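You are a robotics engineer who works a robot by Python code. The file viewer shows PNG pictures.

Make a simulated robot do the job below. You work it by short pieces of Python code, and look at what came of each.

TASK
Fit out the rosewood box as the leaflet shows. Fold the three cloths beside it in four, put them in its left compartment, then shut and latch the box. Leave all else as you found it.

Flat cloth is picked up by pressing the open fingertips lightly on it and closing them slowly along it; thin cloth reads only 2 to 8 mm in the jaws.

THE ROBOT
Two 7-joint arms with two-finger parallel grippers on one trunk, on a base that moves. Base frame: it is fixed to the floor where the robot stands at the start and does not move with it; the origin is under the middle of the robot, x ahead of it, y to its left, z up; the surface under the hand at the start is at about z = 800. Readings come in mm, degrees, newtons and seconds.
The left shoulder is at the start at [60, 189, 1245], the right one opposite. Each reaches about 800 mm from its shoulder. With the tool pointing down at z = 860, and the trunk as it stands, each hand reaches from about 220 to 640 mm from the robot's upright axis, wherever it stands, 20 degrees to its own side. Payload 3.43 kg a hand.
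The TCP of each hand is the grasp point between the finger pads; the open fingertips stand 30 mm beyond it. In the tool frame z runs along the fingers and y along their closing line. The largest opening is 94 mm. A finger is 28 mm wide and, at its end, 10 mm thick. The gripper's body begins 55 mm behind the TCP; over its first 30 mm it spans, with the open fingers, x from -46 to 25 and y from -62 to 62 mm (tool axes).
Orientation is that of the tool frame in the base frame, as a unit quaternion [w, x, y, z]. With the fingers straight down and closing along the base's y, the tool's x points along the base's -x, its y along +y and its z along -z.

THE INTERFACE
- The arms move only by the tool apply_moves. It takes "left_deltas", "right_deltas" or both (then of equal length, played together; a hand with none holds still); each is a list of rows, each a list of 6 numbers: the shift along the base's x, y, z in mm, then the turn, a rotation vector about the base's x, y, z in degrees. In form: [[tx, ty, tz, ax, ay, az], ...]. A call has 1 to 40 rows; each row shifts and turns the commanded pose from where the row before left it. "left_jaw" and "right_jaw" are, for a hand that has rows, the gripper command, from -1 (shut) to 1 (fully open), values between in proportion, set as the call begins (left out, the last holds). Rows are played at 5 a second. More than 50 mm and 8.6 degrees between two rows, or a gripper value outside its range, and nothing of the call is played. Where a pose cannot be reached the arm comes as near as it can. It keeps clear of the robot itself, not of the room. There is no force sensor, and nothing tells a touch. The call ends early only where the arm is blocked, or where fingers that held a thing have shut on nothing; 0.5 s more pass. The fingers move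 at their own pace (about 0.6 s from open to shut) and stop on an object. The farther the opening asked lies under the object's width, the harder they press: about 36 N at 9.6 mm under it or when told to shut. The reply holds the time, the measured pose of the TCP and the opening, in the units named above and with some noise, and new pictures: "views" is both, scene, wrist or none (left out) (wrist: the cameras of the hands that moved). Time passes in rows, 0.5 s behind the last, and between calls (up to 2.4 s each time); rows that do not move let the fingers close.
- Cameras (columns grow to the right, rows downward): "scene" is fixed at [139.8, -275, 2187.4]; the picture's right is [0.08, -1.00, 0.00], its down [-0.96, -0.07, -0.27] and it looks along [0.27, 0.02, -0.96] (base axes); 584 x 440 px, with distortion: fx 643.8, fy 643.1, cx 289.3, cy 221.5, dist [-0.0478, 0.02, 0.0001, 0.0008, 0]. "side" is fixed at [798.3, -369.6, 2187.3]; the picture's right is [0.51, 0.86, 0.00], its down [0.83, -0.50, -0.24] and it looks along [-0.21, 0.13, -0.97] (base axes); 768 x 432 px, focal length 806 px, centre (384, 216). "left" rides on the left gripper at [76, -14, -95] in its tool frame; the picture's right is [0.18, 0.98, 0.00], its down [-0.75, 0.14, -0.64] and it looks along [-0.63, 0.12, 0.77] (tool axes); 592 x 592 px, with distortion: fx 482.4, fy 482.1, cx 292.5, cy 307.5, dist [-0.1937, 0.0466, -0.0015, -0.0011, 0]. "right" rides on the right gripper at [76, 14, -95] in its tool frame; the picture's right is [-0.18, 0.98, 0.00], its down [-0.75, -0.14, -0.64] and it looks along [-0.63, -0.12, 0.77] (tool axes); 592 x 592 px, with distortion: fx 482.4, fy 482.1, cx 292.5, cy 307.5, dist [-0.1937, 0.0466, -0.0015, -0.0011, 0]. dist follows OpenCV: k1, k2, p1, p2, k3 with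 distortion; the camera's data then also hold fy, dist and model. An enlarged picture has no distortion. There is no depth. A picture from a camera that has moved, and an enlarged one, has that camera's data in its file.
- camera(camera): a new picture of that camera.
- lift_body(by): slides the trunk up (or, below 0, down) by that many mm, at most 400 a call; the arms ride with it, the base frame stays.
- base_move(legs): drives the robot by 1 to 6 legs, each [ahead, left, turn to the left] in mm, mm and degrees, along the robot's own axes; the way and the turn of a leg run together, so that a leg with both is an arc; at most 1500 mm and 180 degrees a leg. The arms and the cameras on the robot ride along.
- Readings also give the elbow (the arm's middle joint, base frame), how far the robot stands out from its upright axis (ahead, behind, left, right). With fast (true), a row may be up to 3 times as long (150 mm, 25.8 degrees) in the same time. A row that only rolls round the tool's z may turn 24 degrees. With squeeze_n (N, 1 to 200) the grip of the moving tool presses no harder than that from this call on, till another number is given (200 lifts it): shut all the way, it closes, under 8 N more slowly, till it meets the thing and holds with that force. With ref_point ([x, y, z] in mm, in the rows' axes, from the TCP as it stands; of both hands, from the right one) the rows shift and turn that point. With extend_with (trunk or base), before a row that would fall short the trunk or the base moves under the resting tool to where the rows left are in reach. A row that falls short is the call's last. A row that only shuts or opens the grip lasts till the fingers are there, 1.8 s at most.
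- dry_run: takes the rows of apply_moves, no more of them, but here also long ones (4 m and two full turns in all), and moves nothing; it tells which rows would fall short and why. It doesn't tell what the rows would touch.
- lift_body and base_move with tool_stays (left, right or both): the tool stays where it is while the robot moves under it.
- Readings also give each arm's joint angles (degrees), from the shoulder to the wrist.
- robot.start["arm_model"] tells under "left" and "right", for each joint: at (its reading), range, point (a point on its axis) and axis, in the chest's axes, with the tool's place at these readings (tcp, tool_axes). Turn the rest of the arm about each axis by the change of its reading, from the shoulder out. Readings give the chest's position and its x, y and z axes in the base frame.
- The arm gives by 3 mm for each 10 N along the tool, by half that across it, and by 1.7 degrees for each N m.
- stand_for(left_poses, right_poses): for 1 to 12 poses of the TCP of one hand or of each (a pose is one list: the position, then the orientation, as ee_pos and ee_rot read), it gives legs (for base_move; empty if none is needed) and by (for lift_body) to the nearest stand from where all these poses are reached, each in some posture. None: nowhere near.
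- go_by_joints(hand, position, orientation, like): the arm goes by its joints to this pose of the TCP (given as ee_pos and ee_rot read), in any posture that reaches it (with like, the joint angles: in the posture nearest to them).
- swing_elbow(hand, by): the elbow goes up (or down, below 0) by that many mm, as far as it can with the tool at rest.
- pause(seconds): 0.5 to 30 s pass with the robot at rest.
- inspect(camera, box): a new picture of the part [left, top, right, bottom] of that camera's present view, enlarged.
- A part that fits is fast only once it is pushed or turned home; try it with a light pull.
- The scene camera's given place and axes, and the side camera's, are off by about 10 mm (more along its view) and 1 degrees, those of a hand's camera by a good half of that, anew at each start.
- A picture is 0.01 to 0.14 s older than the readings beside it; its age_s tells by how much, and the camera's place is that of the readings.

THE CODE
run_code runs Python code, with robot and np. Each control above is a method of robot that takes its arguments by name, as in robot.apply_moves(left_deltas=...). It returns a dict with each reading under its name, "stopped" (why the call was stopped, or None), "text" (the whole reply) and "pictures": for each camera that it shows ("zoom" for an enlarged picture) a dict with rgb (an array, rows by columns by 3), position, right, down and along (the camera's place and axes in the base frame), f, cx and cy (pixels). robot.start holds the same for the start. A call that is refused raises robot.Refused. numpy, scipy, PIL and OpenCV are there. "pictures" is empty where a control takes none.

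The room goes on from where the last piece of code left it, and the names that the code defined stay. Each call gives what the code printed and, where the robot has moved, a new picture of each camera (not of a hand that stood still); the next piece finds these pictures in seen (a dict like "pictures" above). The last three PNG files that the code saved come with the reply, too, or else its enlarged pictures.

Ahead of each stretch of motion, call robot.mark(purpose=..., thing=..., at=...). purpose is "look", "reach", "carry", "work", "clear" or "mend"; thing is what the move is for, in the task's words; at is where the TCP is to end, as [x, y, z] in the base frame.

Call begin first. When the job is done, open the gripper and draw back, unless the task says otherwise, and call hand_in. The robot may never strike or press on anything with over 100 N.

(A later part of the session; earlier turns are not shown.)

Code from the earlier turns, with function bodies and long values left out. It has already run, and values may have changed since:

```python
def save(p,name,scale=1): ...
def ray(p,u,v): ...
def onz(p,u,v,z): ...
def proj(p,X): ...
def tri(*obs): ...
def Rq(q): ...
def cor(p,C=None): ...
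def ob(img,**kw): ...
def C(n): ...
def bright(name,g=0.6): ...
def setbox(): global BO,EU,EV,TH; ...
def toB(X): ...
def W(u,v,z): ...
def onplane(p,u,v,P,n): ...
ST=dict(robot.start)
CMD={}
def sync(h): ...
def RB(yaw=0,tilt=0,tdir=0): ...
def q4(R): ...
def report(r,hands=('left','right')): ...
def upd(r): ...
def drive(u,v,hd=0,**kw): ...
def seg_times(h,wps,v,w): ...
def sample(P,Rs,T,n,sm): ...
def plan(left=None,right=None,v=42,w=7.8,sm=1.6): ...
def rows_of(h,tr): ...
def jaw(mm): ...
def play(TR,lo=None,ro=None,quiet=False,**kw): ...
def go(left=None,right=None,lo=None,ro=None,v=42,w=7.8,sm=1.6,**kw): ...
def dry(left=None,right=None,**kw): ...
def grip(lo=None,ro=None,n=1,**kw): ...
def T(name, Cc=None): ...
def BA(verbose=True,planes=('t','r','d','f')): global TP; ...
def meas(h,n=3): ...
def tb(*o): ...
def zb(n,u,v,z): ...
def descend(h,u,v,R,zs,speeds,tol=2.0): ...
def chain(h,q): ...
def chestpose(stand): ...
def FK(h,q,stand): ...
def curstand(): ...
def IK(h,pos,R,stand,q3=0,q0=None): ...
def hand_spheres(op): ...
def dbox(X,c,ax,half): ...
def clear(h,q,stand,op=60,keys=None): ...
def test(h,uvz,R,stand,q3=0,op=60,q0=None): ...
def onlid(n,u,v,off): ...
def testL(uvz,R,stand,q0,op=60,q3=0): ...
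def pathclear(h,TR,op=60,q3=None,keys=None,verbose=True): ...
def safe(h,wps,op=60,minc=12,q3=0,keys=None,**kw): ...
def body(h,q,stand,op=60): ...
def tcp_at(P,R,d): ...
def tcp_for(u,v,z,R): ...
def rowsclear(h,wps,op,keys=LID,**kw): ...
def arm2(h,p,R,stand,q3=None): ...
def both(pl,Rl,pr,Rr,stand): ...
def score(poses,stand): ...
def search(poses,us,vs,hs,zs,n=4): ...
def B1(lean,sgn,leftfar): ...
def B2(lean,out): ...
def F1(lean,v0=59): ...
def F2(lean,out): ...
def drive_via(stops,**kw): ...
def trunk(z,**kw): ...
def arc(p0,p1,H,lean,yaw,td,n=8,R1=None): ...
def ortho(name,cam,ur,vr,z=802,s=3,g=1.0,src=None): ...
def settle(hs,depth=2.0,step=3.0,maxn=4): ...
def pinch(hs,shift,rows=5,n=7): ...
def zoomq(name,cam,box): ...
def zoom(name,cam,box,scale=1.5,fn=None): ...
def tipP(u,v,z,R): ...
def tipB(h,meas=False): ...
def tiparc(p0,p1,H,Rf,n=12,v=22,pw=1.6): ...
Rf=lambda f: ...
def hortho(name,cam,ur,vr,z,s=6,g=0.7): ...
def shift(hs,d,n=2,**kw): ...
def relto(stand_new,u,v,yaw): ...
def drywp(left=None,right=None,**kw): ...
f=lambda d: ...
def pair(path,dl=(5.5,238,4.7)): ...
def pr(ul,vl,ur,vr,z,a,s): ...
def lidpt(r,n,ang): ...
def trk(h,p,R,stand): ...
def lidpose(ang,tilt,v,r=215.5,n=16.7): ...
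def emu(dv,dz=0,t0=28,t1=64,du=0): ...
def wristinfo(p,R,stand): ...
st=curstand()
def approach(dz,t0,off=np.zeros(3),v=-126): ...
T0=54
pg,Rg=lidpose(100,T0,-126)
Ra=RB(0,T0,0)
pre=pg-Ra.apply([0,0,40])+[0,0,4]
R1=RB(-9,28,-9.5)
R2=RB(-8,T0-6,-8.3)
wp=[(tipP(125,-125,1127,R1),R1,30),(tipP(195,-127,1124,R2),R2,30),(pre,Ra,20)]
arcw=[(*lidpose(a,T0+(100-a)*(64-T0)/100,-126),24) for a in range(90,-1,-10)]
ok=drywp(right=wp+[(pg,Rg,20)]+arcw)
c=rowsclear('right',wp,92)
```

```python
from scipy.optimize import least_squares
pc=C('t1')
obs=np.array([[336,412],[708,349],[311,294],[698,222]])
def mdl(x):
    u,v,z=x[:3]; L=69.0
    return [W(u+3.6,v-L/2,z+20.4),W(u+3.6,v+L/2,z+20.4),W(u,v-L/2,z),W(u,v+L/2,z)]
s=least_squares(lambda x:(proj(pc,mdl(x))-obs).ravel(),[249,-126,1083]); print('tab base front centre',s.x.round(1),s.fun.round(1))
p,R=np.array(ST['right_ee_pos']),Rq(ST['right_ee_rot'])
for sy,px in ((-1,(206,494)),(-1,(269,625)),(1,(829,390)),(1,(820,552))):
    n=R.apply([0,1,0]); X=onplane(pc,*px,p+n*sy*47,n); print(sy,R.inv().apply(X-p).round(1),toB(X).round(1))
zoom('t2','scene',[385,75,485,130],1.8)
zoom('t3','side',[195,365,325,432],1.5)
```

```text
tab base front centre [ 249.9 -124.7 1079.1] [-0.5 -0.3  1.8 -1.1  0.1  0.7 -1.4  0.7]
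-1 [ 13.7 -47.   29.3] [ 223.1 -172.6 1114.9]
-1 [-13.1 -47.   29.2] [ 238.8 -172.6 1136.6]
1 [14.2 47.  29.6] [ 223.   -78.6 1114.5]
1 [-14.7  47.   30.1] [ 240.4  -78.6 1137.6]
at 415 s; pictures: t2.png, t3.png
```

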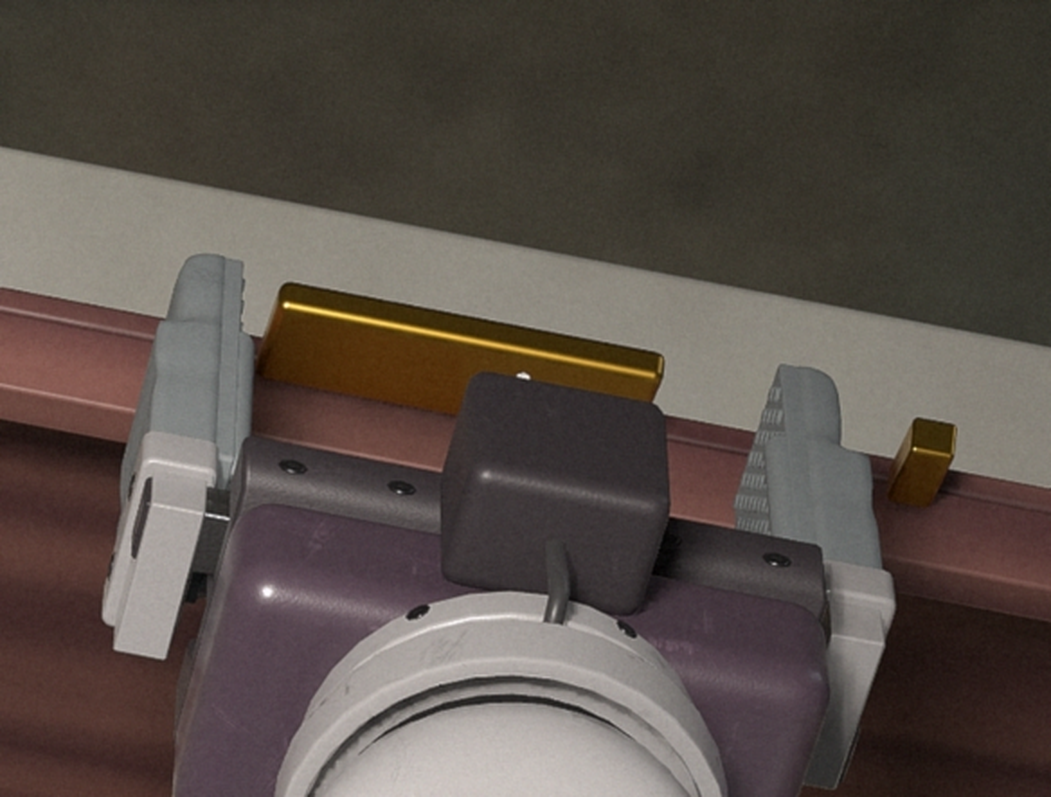

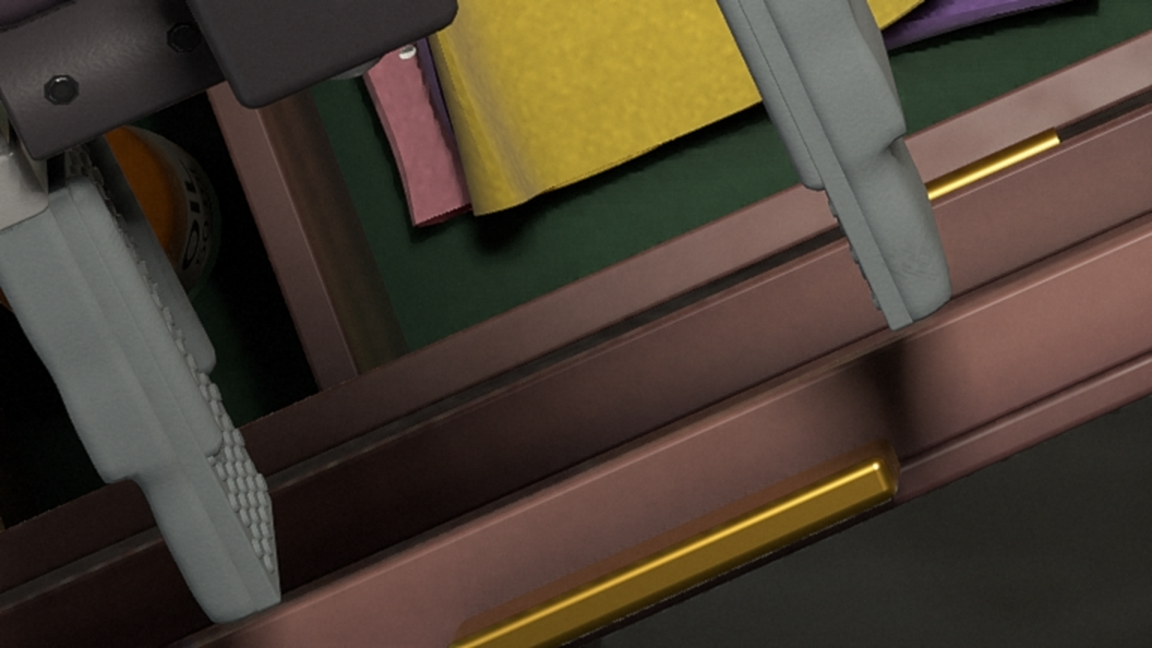

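```python
print('left tip',tb(('t2',243,262),('t3',893,329)))
print('right tip',tb(('t2',779,365),('t3',280,601)))
print('tab top front left',tb(('t2',286,304),('t3',877,465)))
for sy in (1,-1): print(toB(p+R.apply([-14,sy*47,30])).round(1))
```

```text
left tip (array([ 238.9,  -77.2, 1141.9]), [0.5, 0.5])
right tip (array([ 239.3, -171.1, 1141. ]), [0.4, 0.4])
tab top front left (array([ 253.4,  -89.7, 1103.9]), [0.4, 0.4])
[ 239.9  -78.6 1137.1]
[ 240.  -172.6 1136.9]
at 415 s; pictures: none, as the robot has not moved
```

```python
def lp(ang,tilt,v=-125,r=215.5,n=16.7,off=None):
    p,R=lidpose(ang,tilt,v,r,n)
    if off is None: off=(0.6*ang/100,-3.0-1.3*ang/100)
    return p+off[0]*EU+[0,0,off[1]],R
pg,Rg=lp(100,T0)
robot.mark(purpose='reach',thing='lid of the rosewood box',at=[float(x) for x in pg])
go(right=[(pg+[0,0,5]-EU*10,Rg,16),(pg,Rg,7)],sm=1.0,ro=84)
grip(ro=0,n=4,squeeze_n=24)
zoom('t1','right',[100,120,480,340],1.8)
zoom('t2','scene',[385,75,485,130],1.8)
zoom('t3','side',[195,365,325,432],1.5)
```

```text
right B [ 240.3 -125.4 1112. ] err [-0.3 -0.3  0.5] [0.1 0.1 0.1] open 84.2 q [ 10.5  52.7  29.   62.  -27.2 -19.3  19.7] elbowB [-112.8  -90.9 1431.9]
t 416.9 baseB [-456.9  149.7] -0.3 chest z 1346.6
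right B [ 239.9 -124.9 1111.6] err [-0.6  0.2  0.1] [ 0.1 -0.   0.1] open 69.9 q [ 10.4  52.7  29.1  61.9 -27.1 -19.4  19.5] elbowB [-113.1  -90.9 1431.1]
t 418.6 baseB [-456.9  149.7] -0.3 chest z 1346.6
at 419 s; pictures: scene, right, side, t1.png, t2.png, t3.png
```

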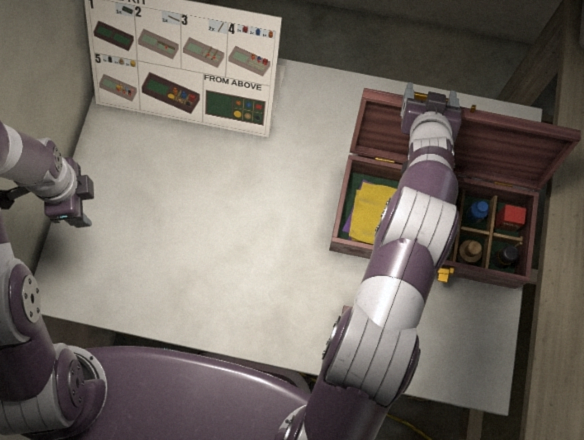

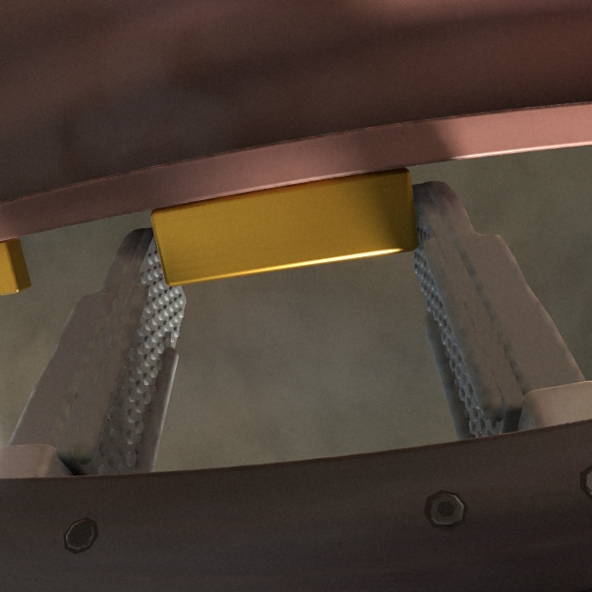

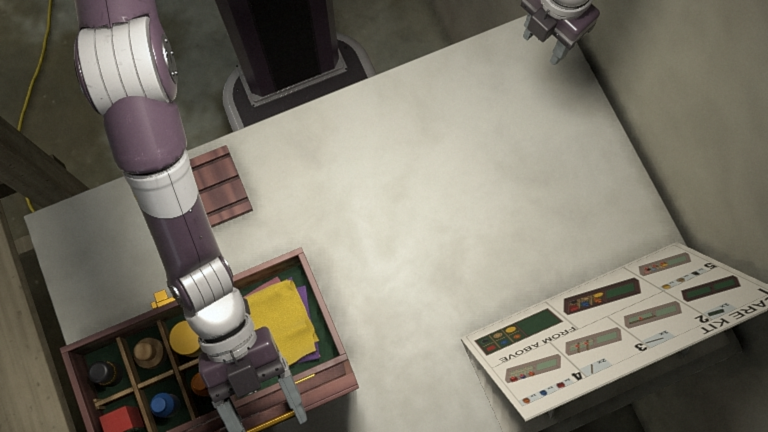

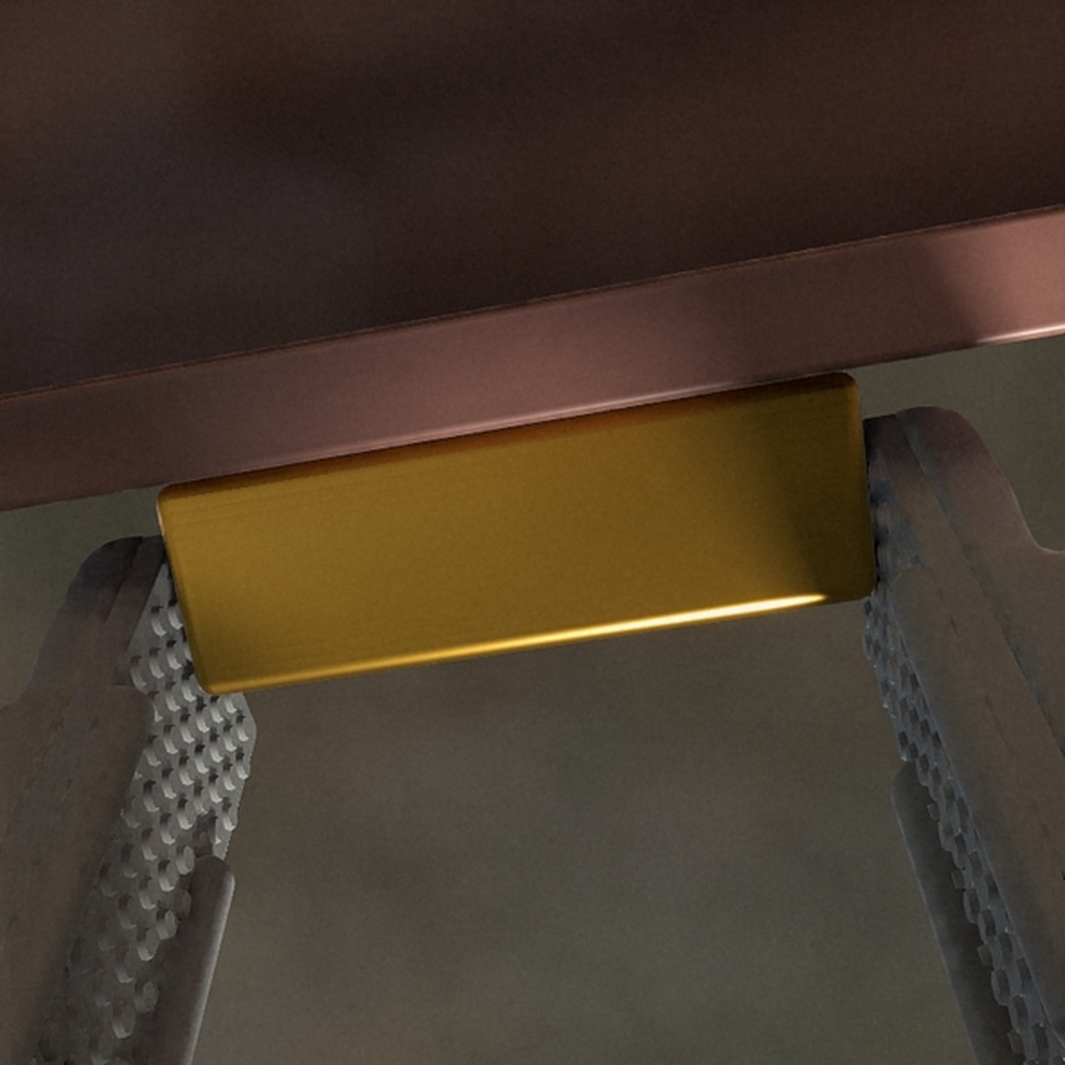

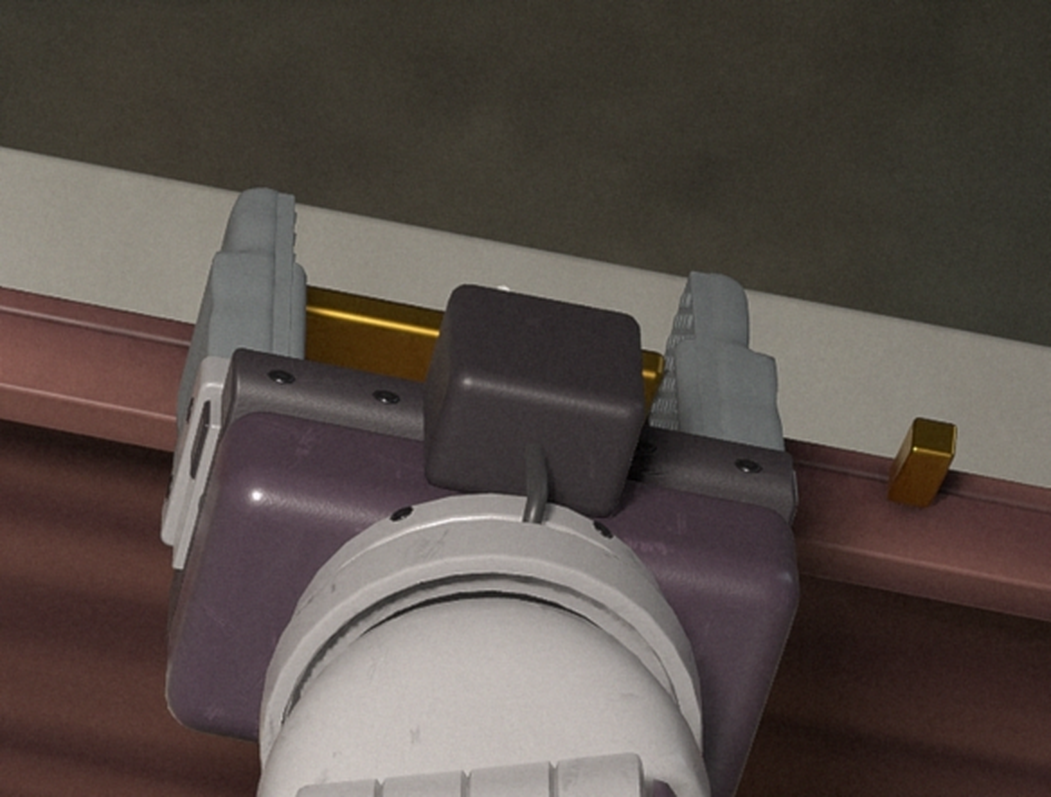

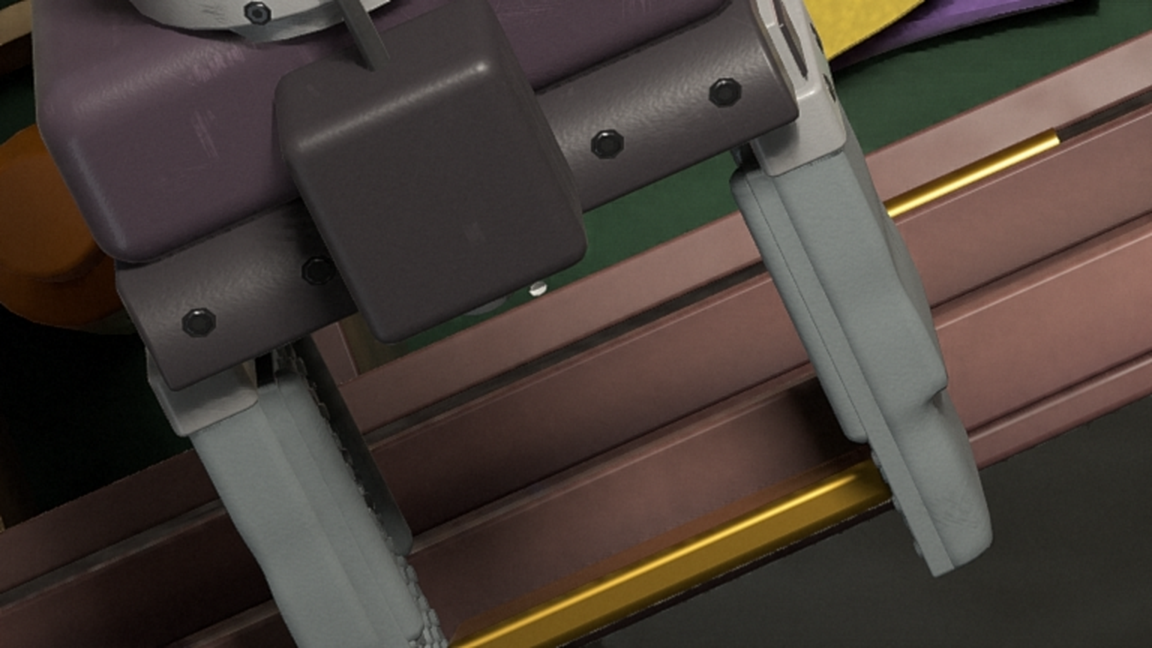

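```python
tl=lambda a:T0+(100-a)*(64-T0)/100
def lidarc(a0,a1,s=16,step=5):
    n=max(1,int(round(abs(a0-a1)/step))); return [(*lp(a,tl(a)),s) for a in np.linspace(a0,a1,n+1)[1:]]
wp=lidarc(100,72,14)
robot.mark(purpose='work',thing='lid of the rosewood box',at=[float(x) for x in lp(0,64)[0]])
go(right=wp,sm=1.3)
zoom('t1','right',[100,120,480,340],1.5)
```

```text
right B [ 134.3 -124.3 1112. ] err [-0.5  0.7  0.1] [ 0.2 -0.4  0. ] open 69.9 q [ 13.5  35.4  43.5  84.  -17.8 -40.8   6.3] elbowB [-149.4  -98.  1473. ]
t 420.7 baseB [-456.9  149.7] -0.3 chest z 1347.0
at 421 s; pictures: scene, right, side, t1.png
```

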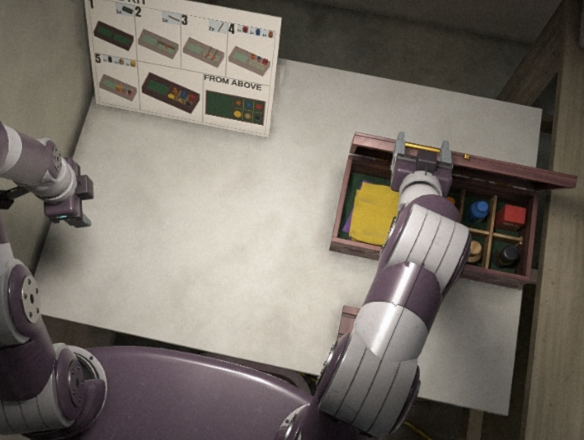

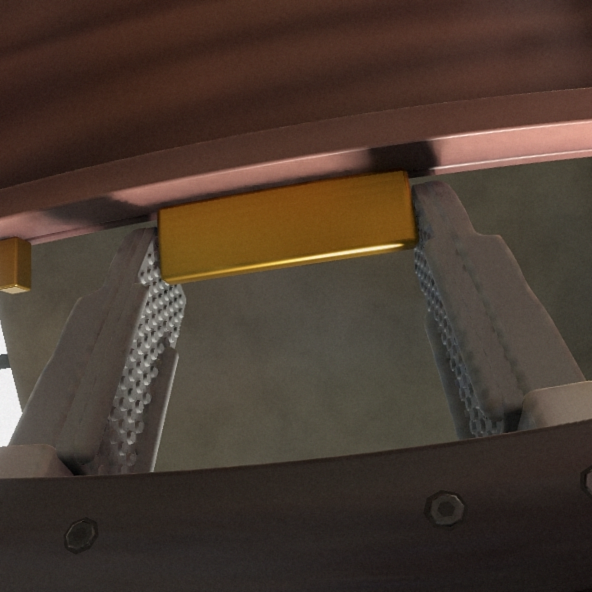

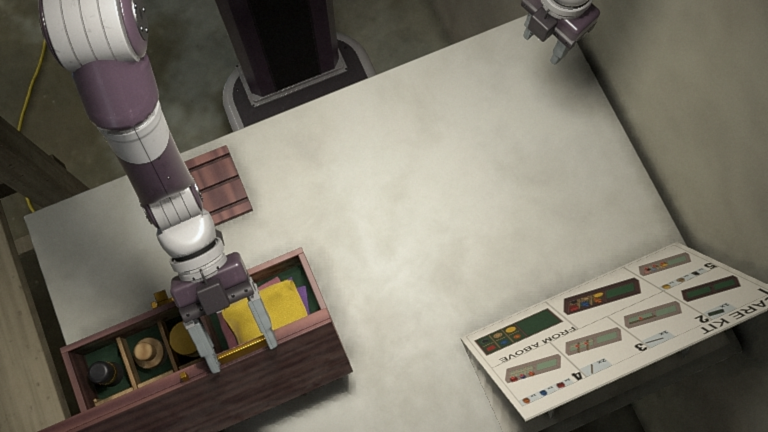

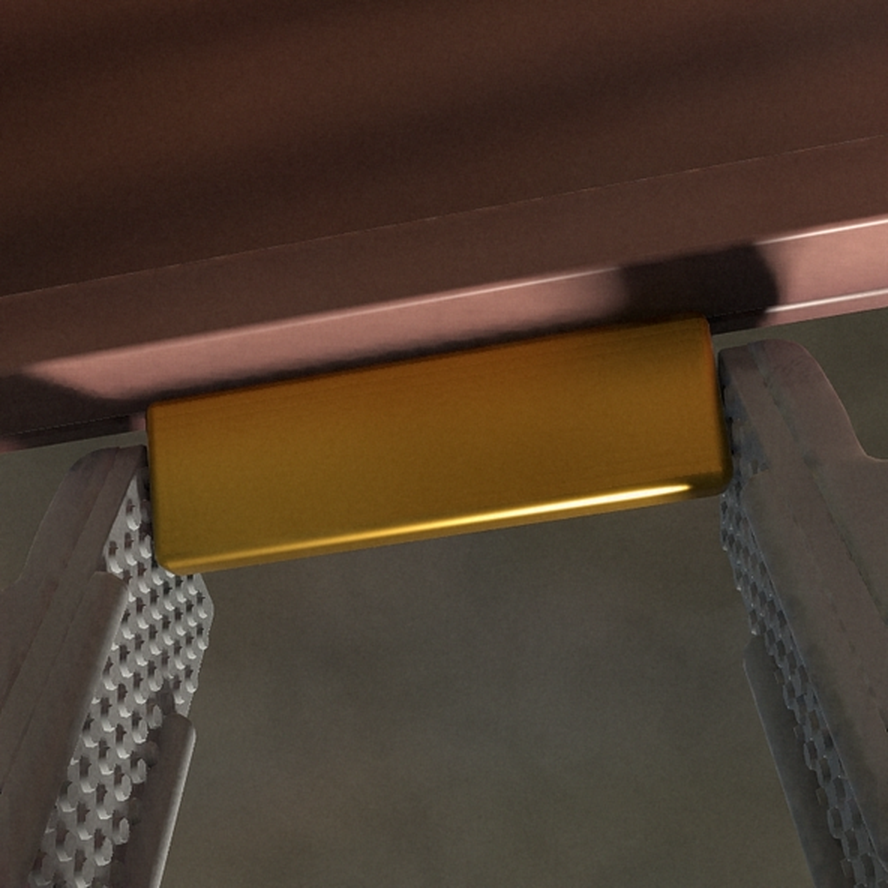

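```python
wp=lidarc(72,25,16)
ok=drywp(right=wp+lidarc(25,0,16))
if ok:
    go(right=wp,sm=1.3,ro=0,squeeze_n=30)
    zoom('t1','right',[100,120,480,340],1.5)
```

```text
every row is in reach
right B [  -4.7 -123.5 1007.4] err [-0.   1.5  0.2] [ 0.1 -0.   0. ] open 69.9 q [ 22.4  45.5  62.3  85.2 -20.7 -73.8  -5. ] elbowB [-162.5 -135.  1377.1]
t 423.7 baseB [-456.9  149.7] -0.3 chest z 1346.8
at 424 s; pictures: scene, right, side, t1.png
```

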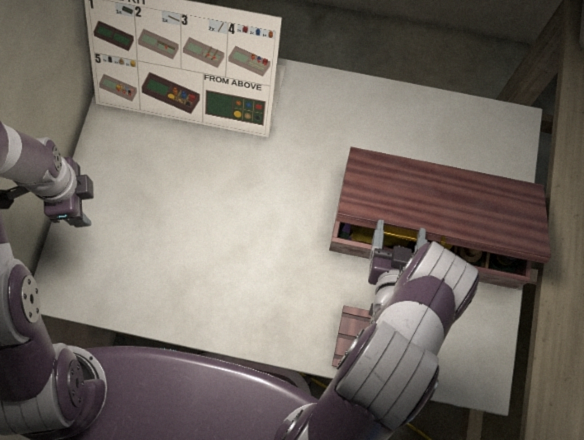

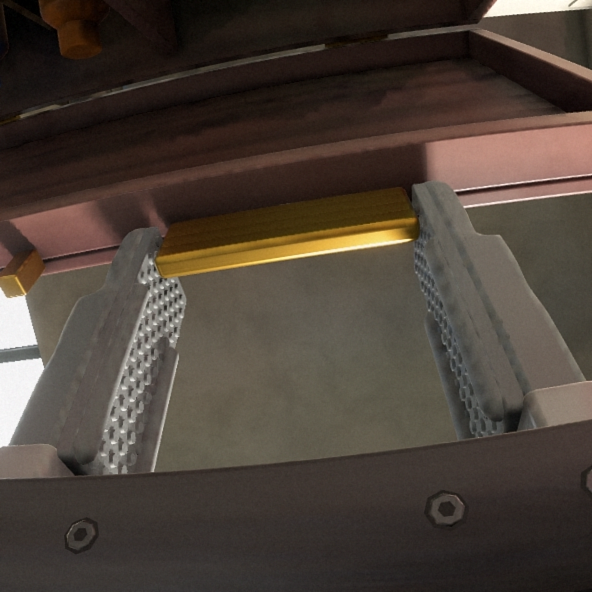

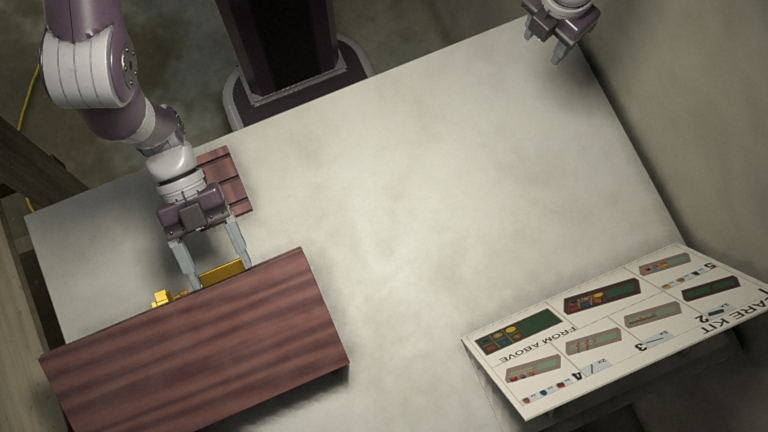

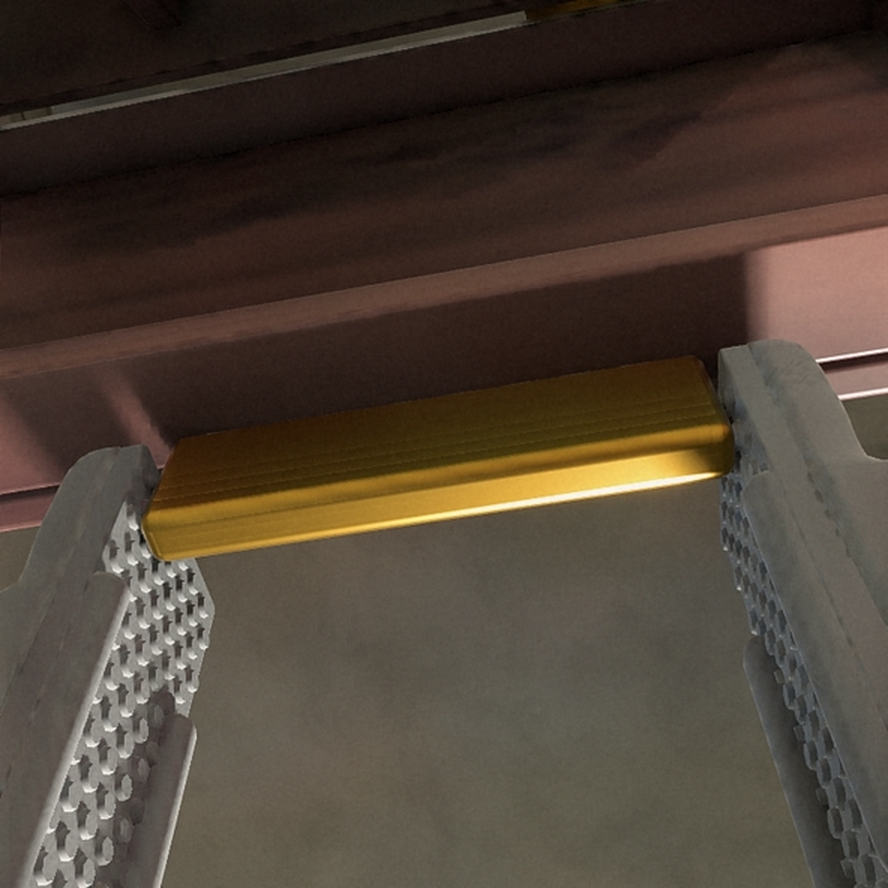

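```python
wp=[(*lp(a,tl(a),v=-123.5),s) for a,s in ((20,16),(15,16),(10,14),(5,10),(1.2,6))]
go(right=wp,sm=1.3)
zoom('t1','right',[0,0,592,400],1.8); bright('t1',0.65)
```

```text
right B [ -31.9 -123.3  922.1] err [0.2 0.1 0.3] [ 0.2 -0.3 -0. ] open 69.9 q [ 25.7  67.3  62.5  67.9 -23.7 -80.3  -7.4] elbowB [-175.  -145.1 1281.1]
t 426.0 baseB [-456.9  149.7] -0.3 chest z 1346.8
at 426 s; pictures: scene, right, side, t1.png
```

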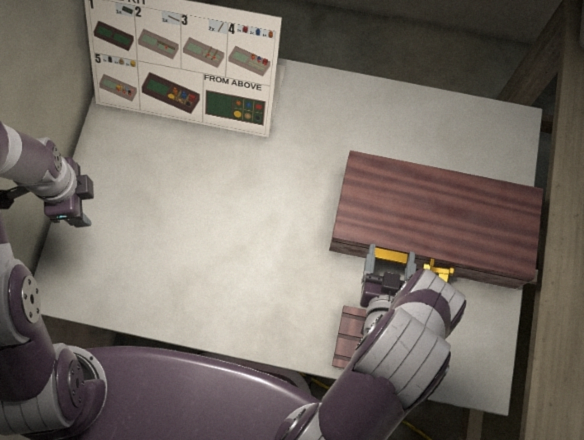

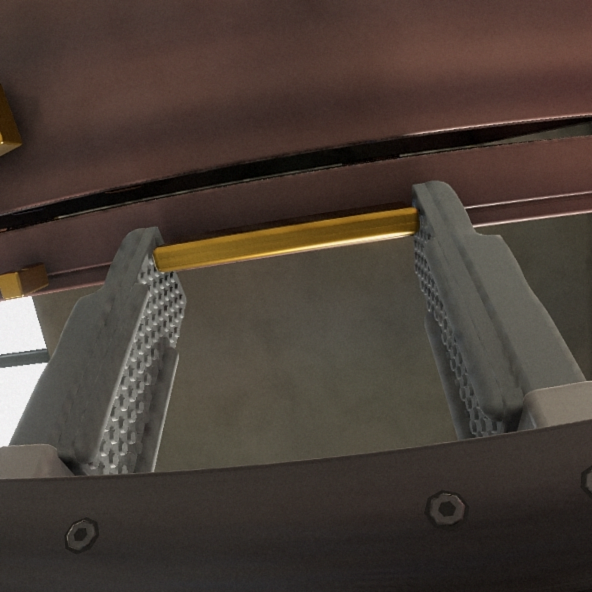

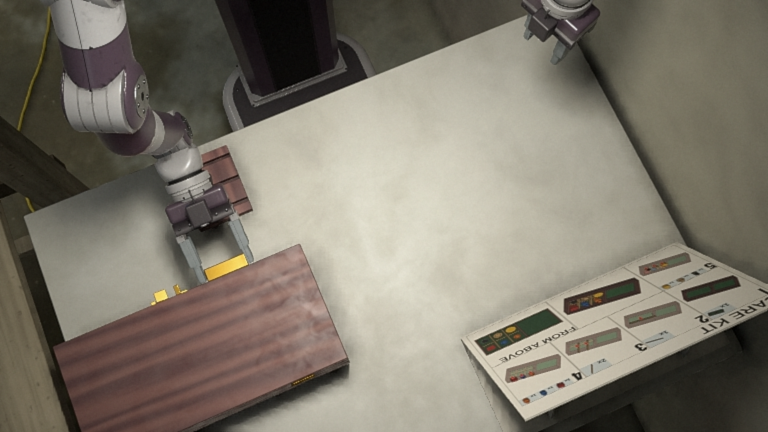

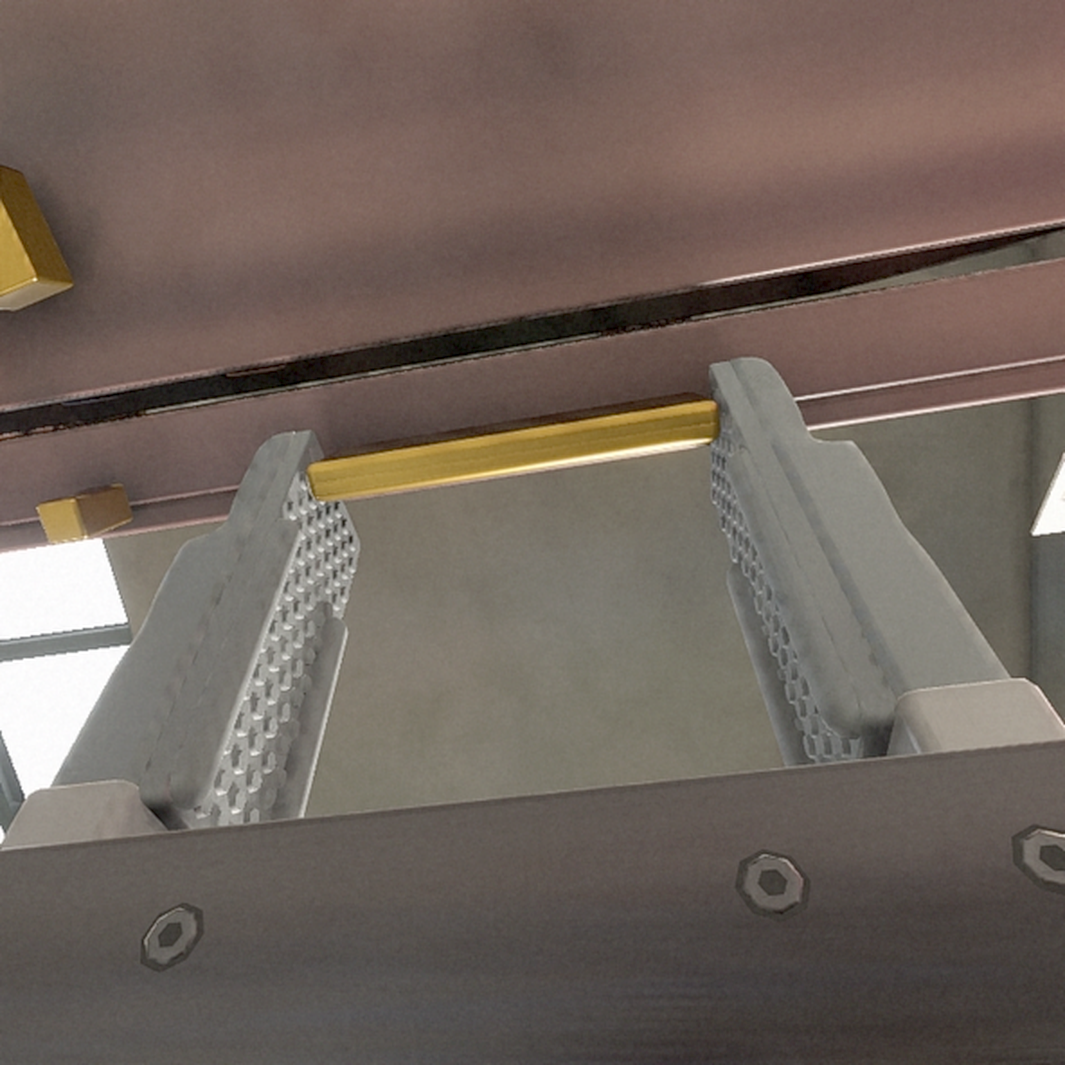

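```python
p,R=CMD['right']
go(right=[(p+[0,0,-6.5],R,3)],sm=1.0)
zoom('t1','right',[0,0,592,400],1.8); bright('t1',0.65)
zoom('l4','side',[135,270,205,320],1.3)
zoom('l1','scene',[410,245,470,295],1.5)
```

```text
right B [ -32.5 -123.2  916.8] err [-0.3  0.3  1.5] [ 0.2 -0.3  0. ] open 69.9 q [ 25.7  68.7  62.   66.7 -23.6 -80.   -7.4] elbowB [-175. -145. 1275.]
t 426.9 baseB [-457.   149.6] -0.3 chest z 1347.1
at 427 s; pictures: scene, right, side, t1.png, l4.png, l1.png
```

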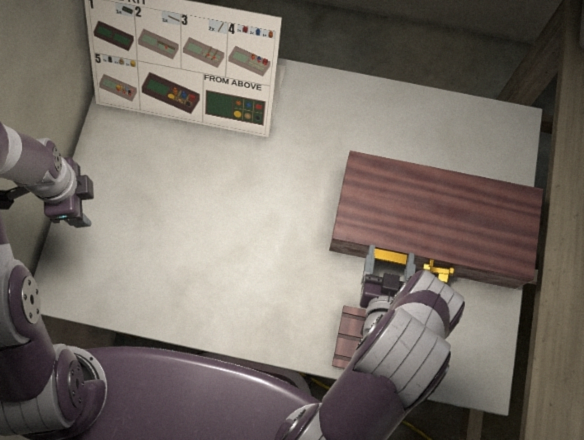

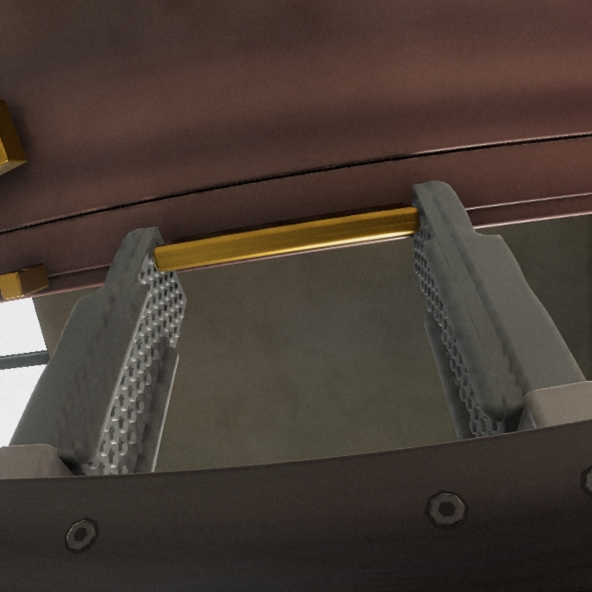

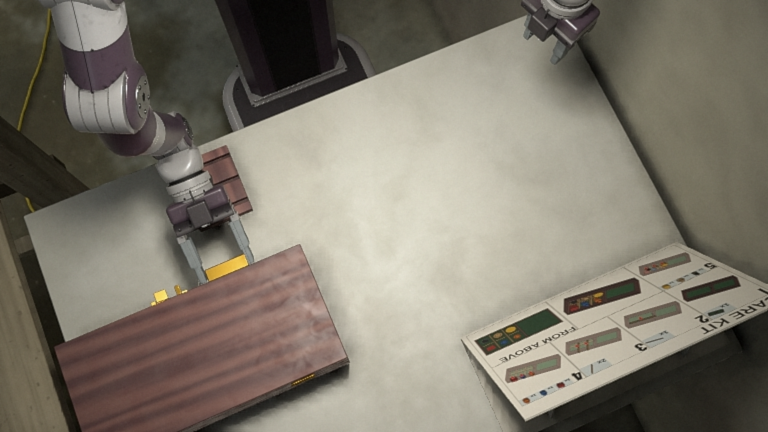

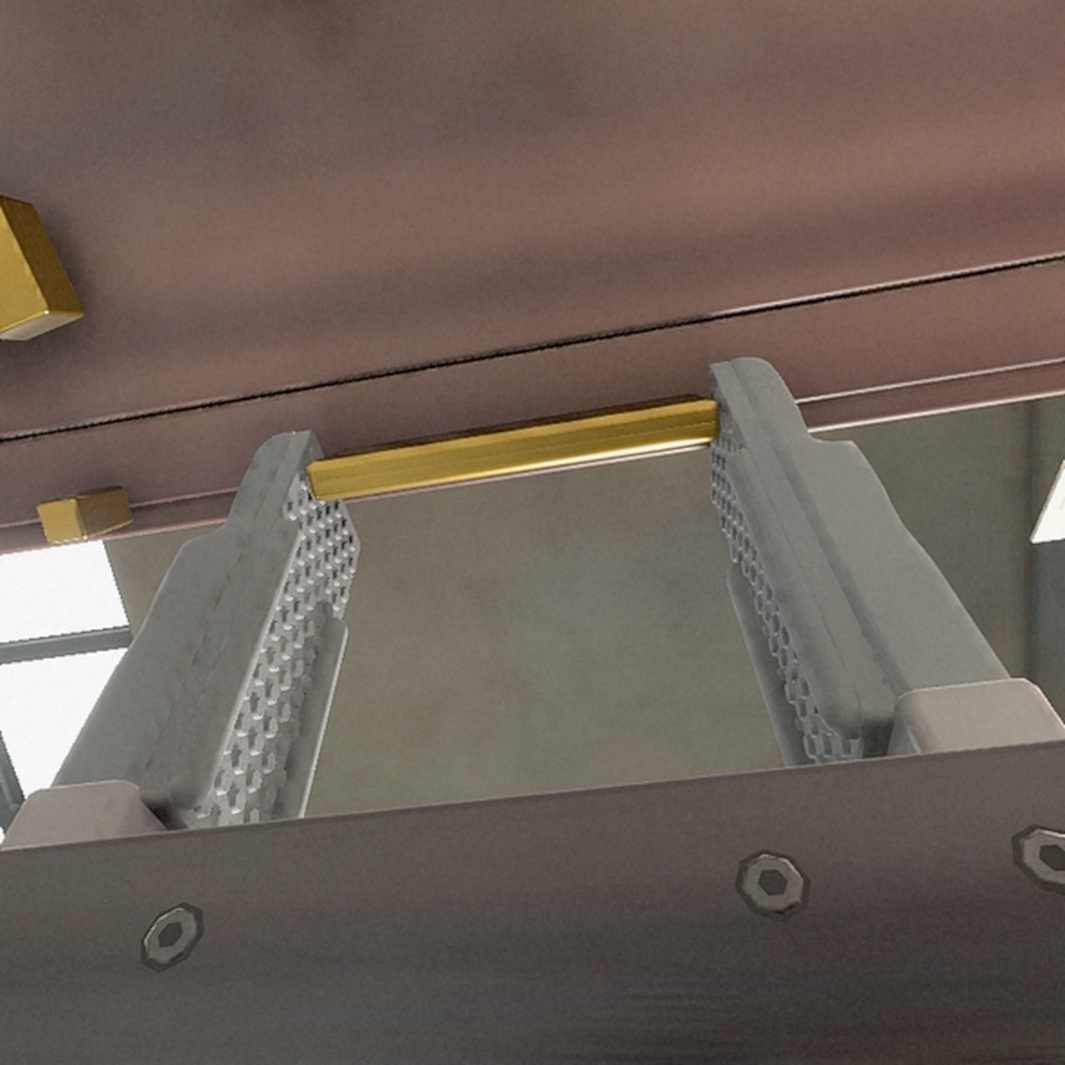

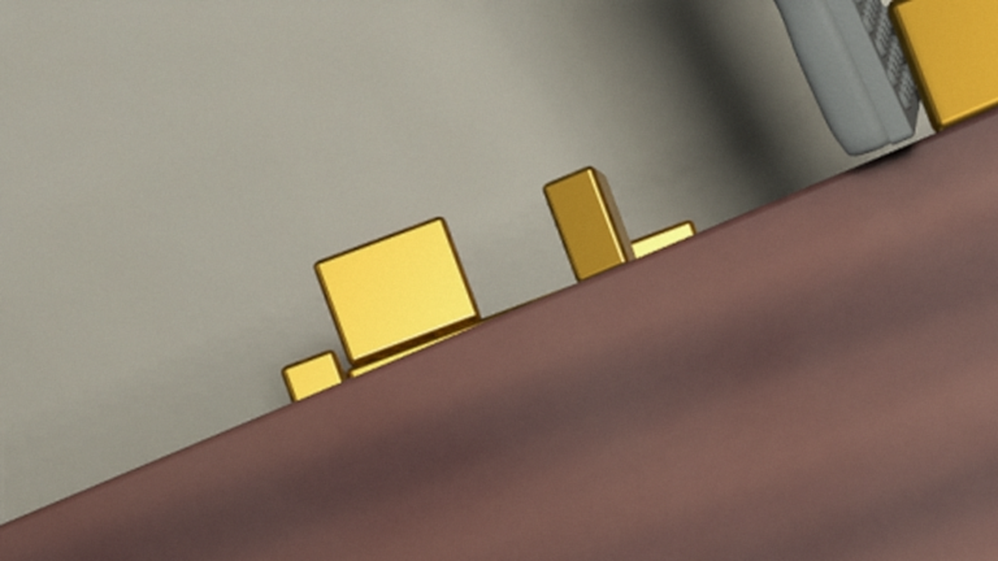

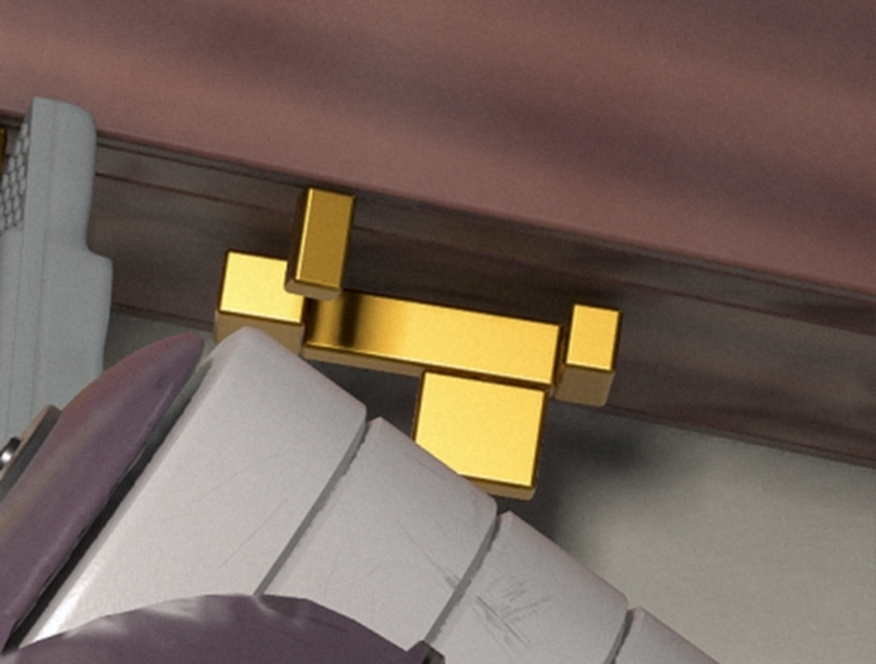

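```python
for nm,a,b in [('plate outer right',(534,487),(315,264)),('plate inner right',(545,392),(352,364)),('plate inner left',(426,374),(479,317)),('nose top outer right',(612,371),(283,370)),('nose top outer left',(566,364),(332,352)),('hub top outer left',(220,309),(692,222)),('pin top outer right',(340,289),(545,188)),('pin top outer left',(295,282),(592,168))]:
    print(nm,tb(('l1',*a),('l4',*b)))
for nm,px,z in [('hub top',(228,253),862),('hub top r',(301,321),862),('bar',(309,343),858),('bar',(551,383),858),('bar',(558,325),858),('nose',(575,306),868),('nose',(620,311),868)]:
    print(nm,zb('l1',*px,z))
zoom('t4','right',[0,80,120,320],1.6); bright('t4',0.6)
```

```text
plate outer right (array([ -30.1, -255.1,  859.9]), [0.2, 0.2])
plate inner right (array([ -14.2, -255.1,  858.5]), [0.0, 0.0])
plate inner left (array([ -14.3, -236.5,  854.7]), [0.3, 0.3])
nose top outer right (array([ -13. , -261.2,  876. ]), [0.1, 0.1])
nose top outer left (array([ -13. , -254.2,  874.6]), [0.2, 0.2])
hub top outer left (array([ -12.9, -201.2,  863.7]), [0.3, 0.3])
pin top outer right (array([ -16. , -212.3,  903.8]), [0.1, 0.1])
pin top outer left (array([ -16.2, -205.4,  903.3]), [0.2, 0.2])
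hub top [  -3.2 -201.7  862. ]
hub top r [ -11.7 -214.7  862. ]
bar [ -14.  -217.2  858. ]
bar [ -12.4 -255.9  858. ]
bar [  -2.8 -255.7  858. ]
nose [  -1.8 -255.8  868. ]
nose [  -1.1 -262.9  868. ]
at 427 s; pictures: t4.png
```

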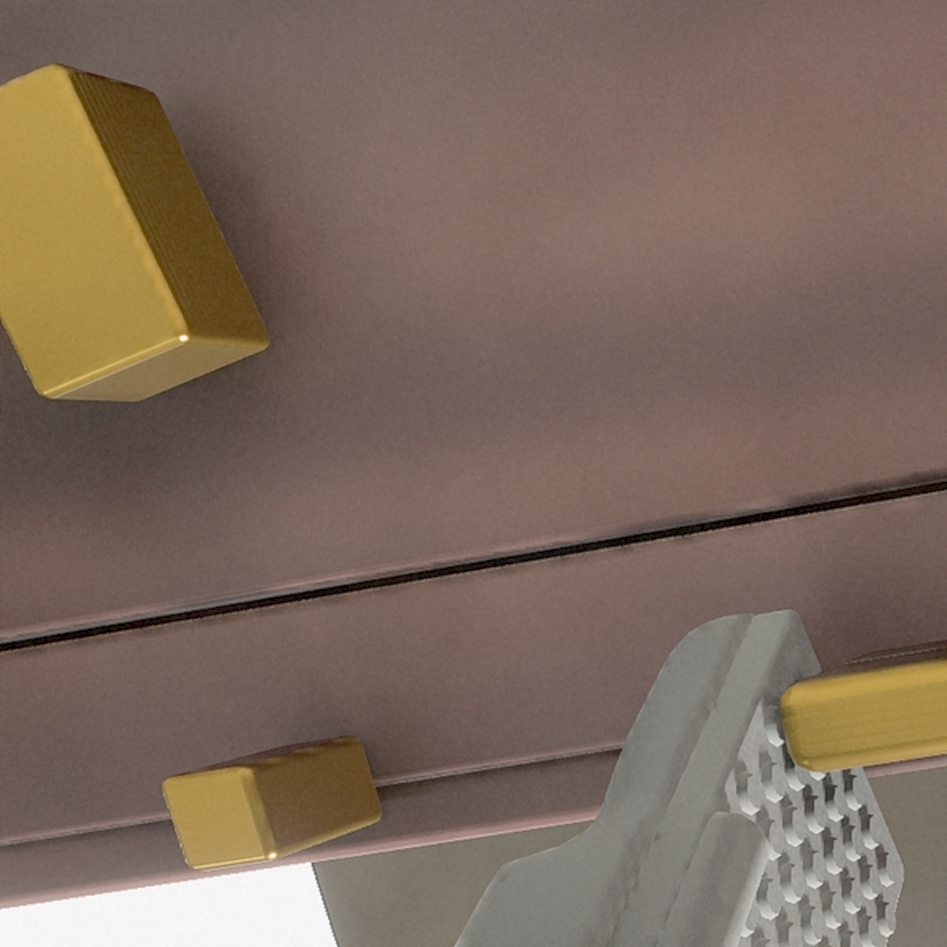

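```python
p,R=CMD['right']; t0=tipB('right'); print(t0)
R50=RB(0,50,0); R58=RB(0,58,0)
wp=[(p+[0,0,1.2],R,0.7),(tipP(-50,-126,912,R),R,16),(tipP(-72,-175,895,R58),R58,28),(tipP(-68,-236,848,R50),R50,24)]
ok=drywp(right=wp+[(tipP(-50,-244,821,R50),R50,20),(tipP(-25,-244,821,R50),R50,20),(tipP(-25,-230,870,R50),R50,20)]); print(ok)
if ok:
    robot.mark(purpose='clear',thing='lid of the rosewood box',at=[float(x) for x in wp[1][0]])
    TR=plan(right=wp,sm=1.3)
    k=6
    play({'right':TR['right'][:k]},ro=84,quiet=True) if False else None
    robot.mark(purpose='reach',thing='latch of the rosewood box',at=[float(x) for x in tipP(-25,-244,821,R50)])
    play(TR,ro=84)
    zoom('h1','right',[150,170,430,450],1.8); bright('h1',0.7)
```

```text
[  -5.2 -123.5  902.1]
every row is in reach
True
right B [ -91.7 -237.1  867.3] err [-0.8 -1.   0. ] [ 0.2 -0.2  0.1] open 84.0 q [ 53.6  72.8  53.5  63.4 -48.3 -56.4  -9.2] elbowB [-242.9 -246.1 1272.1]
t 429.8 baseB [-456.9  149.7] -0.3 chest z 1347.0
at 430 s; pictures: scene, right, side, h1.png
```

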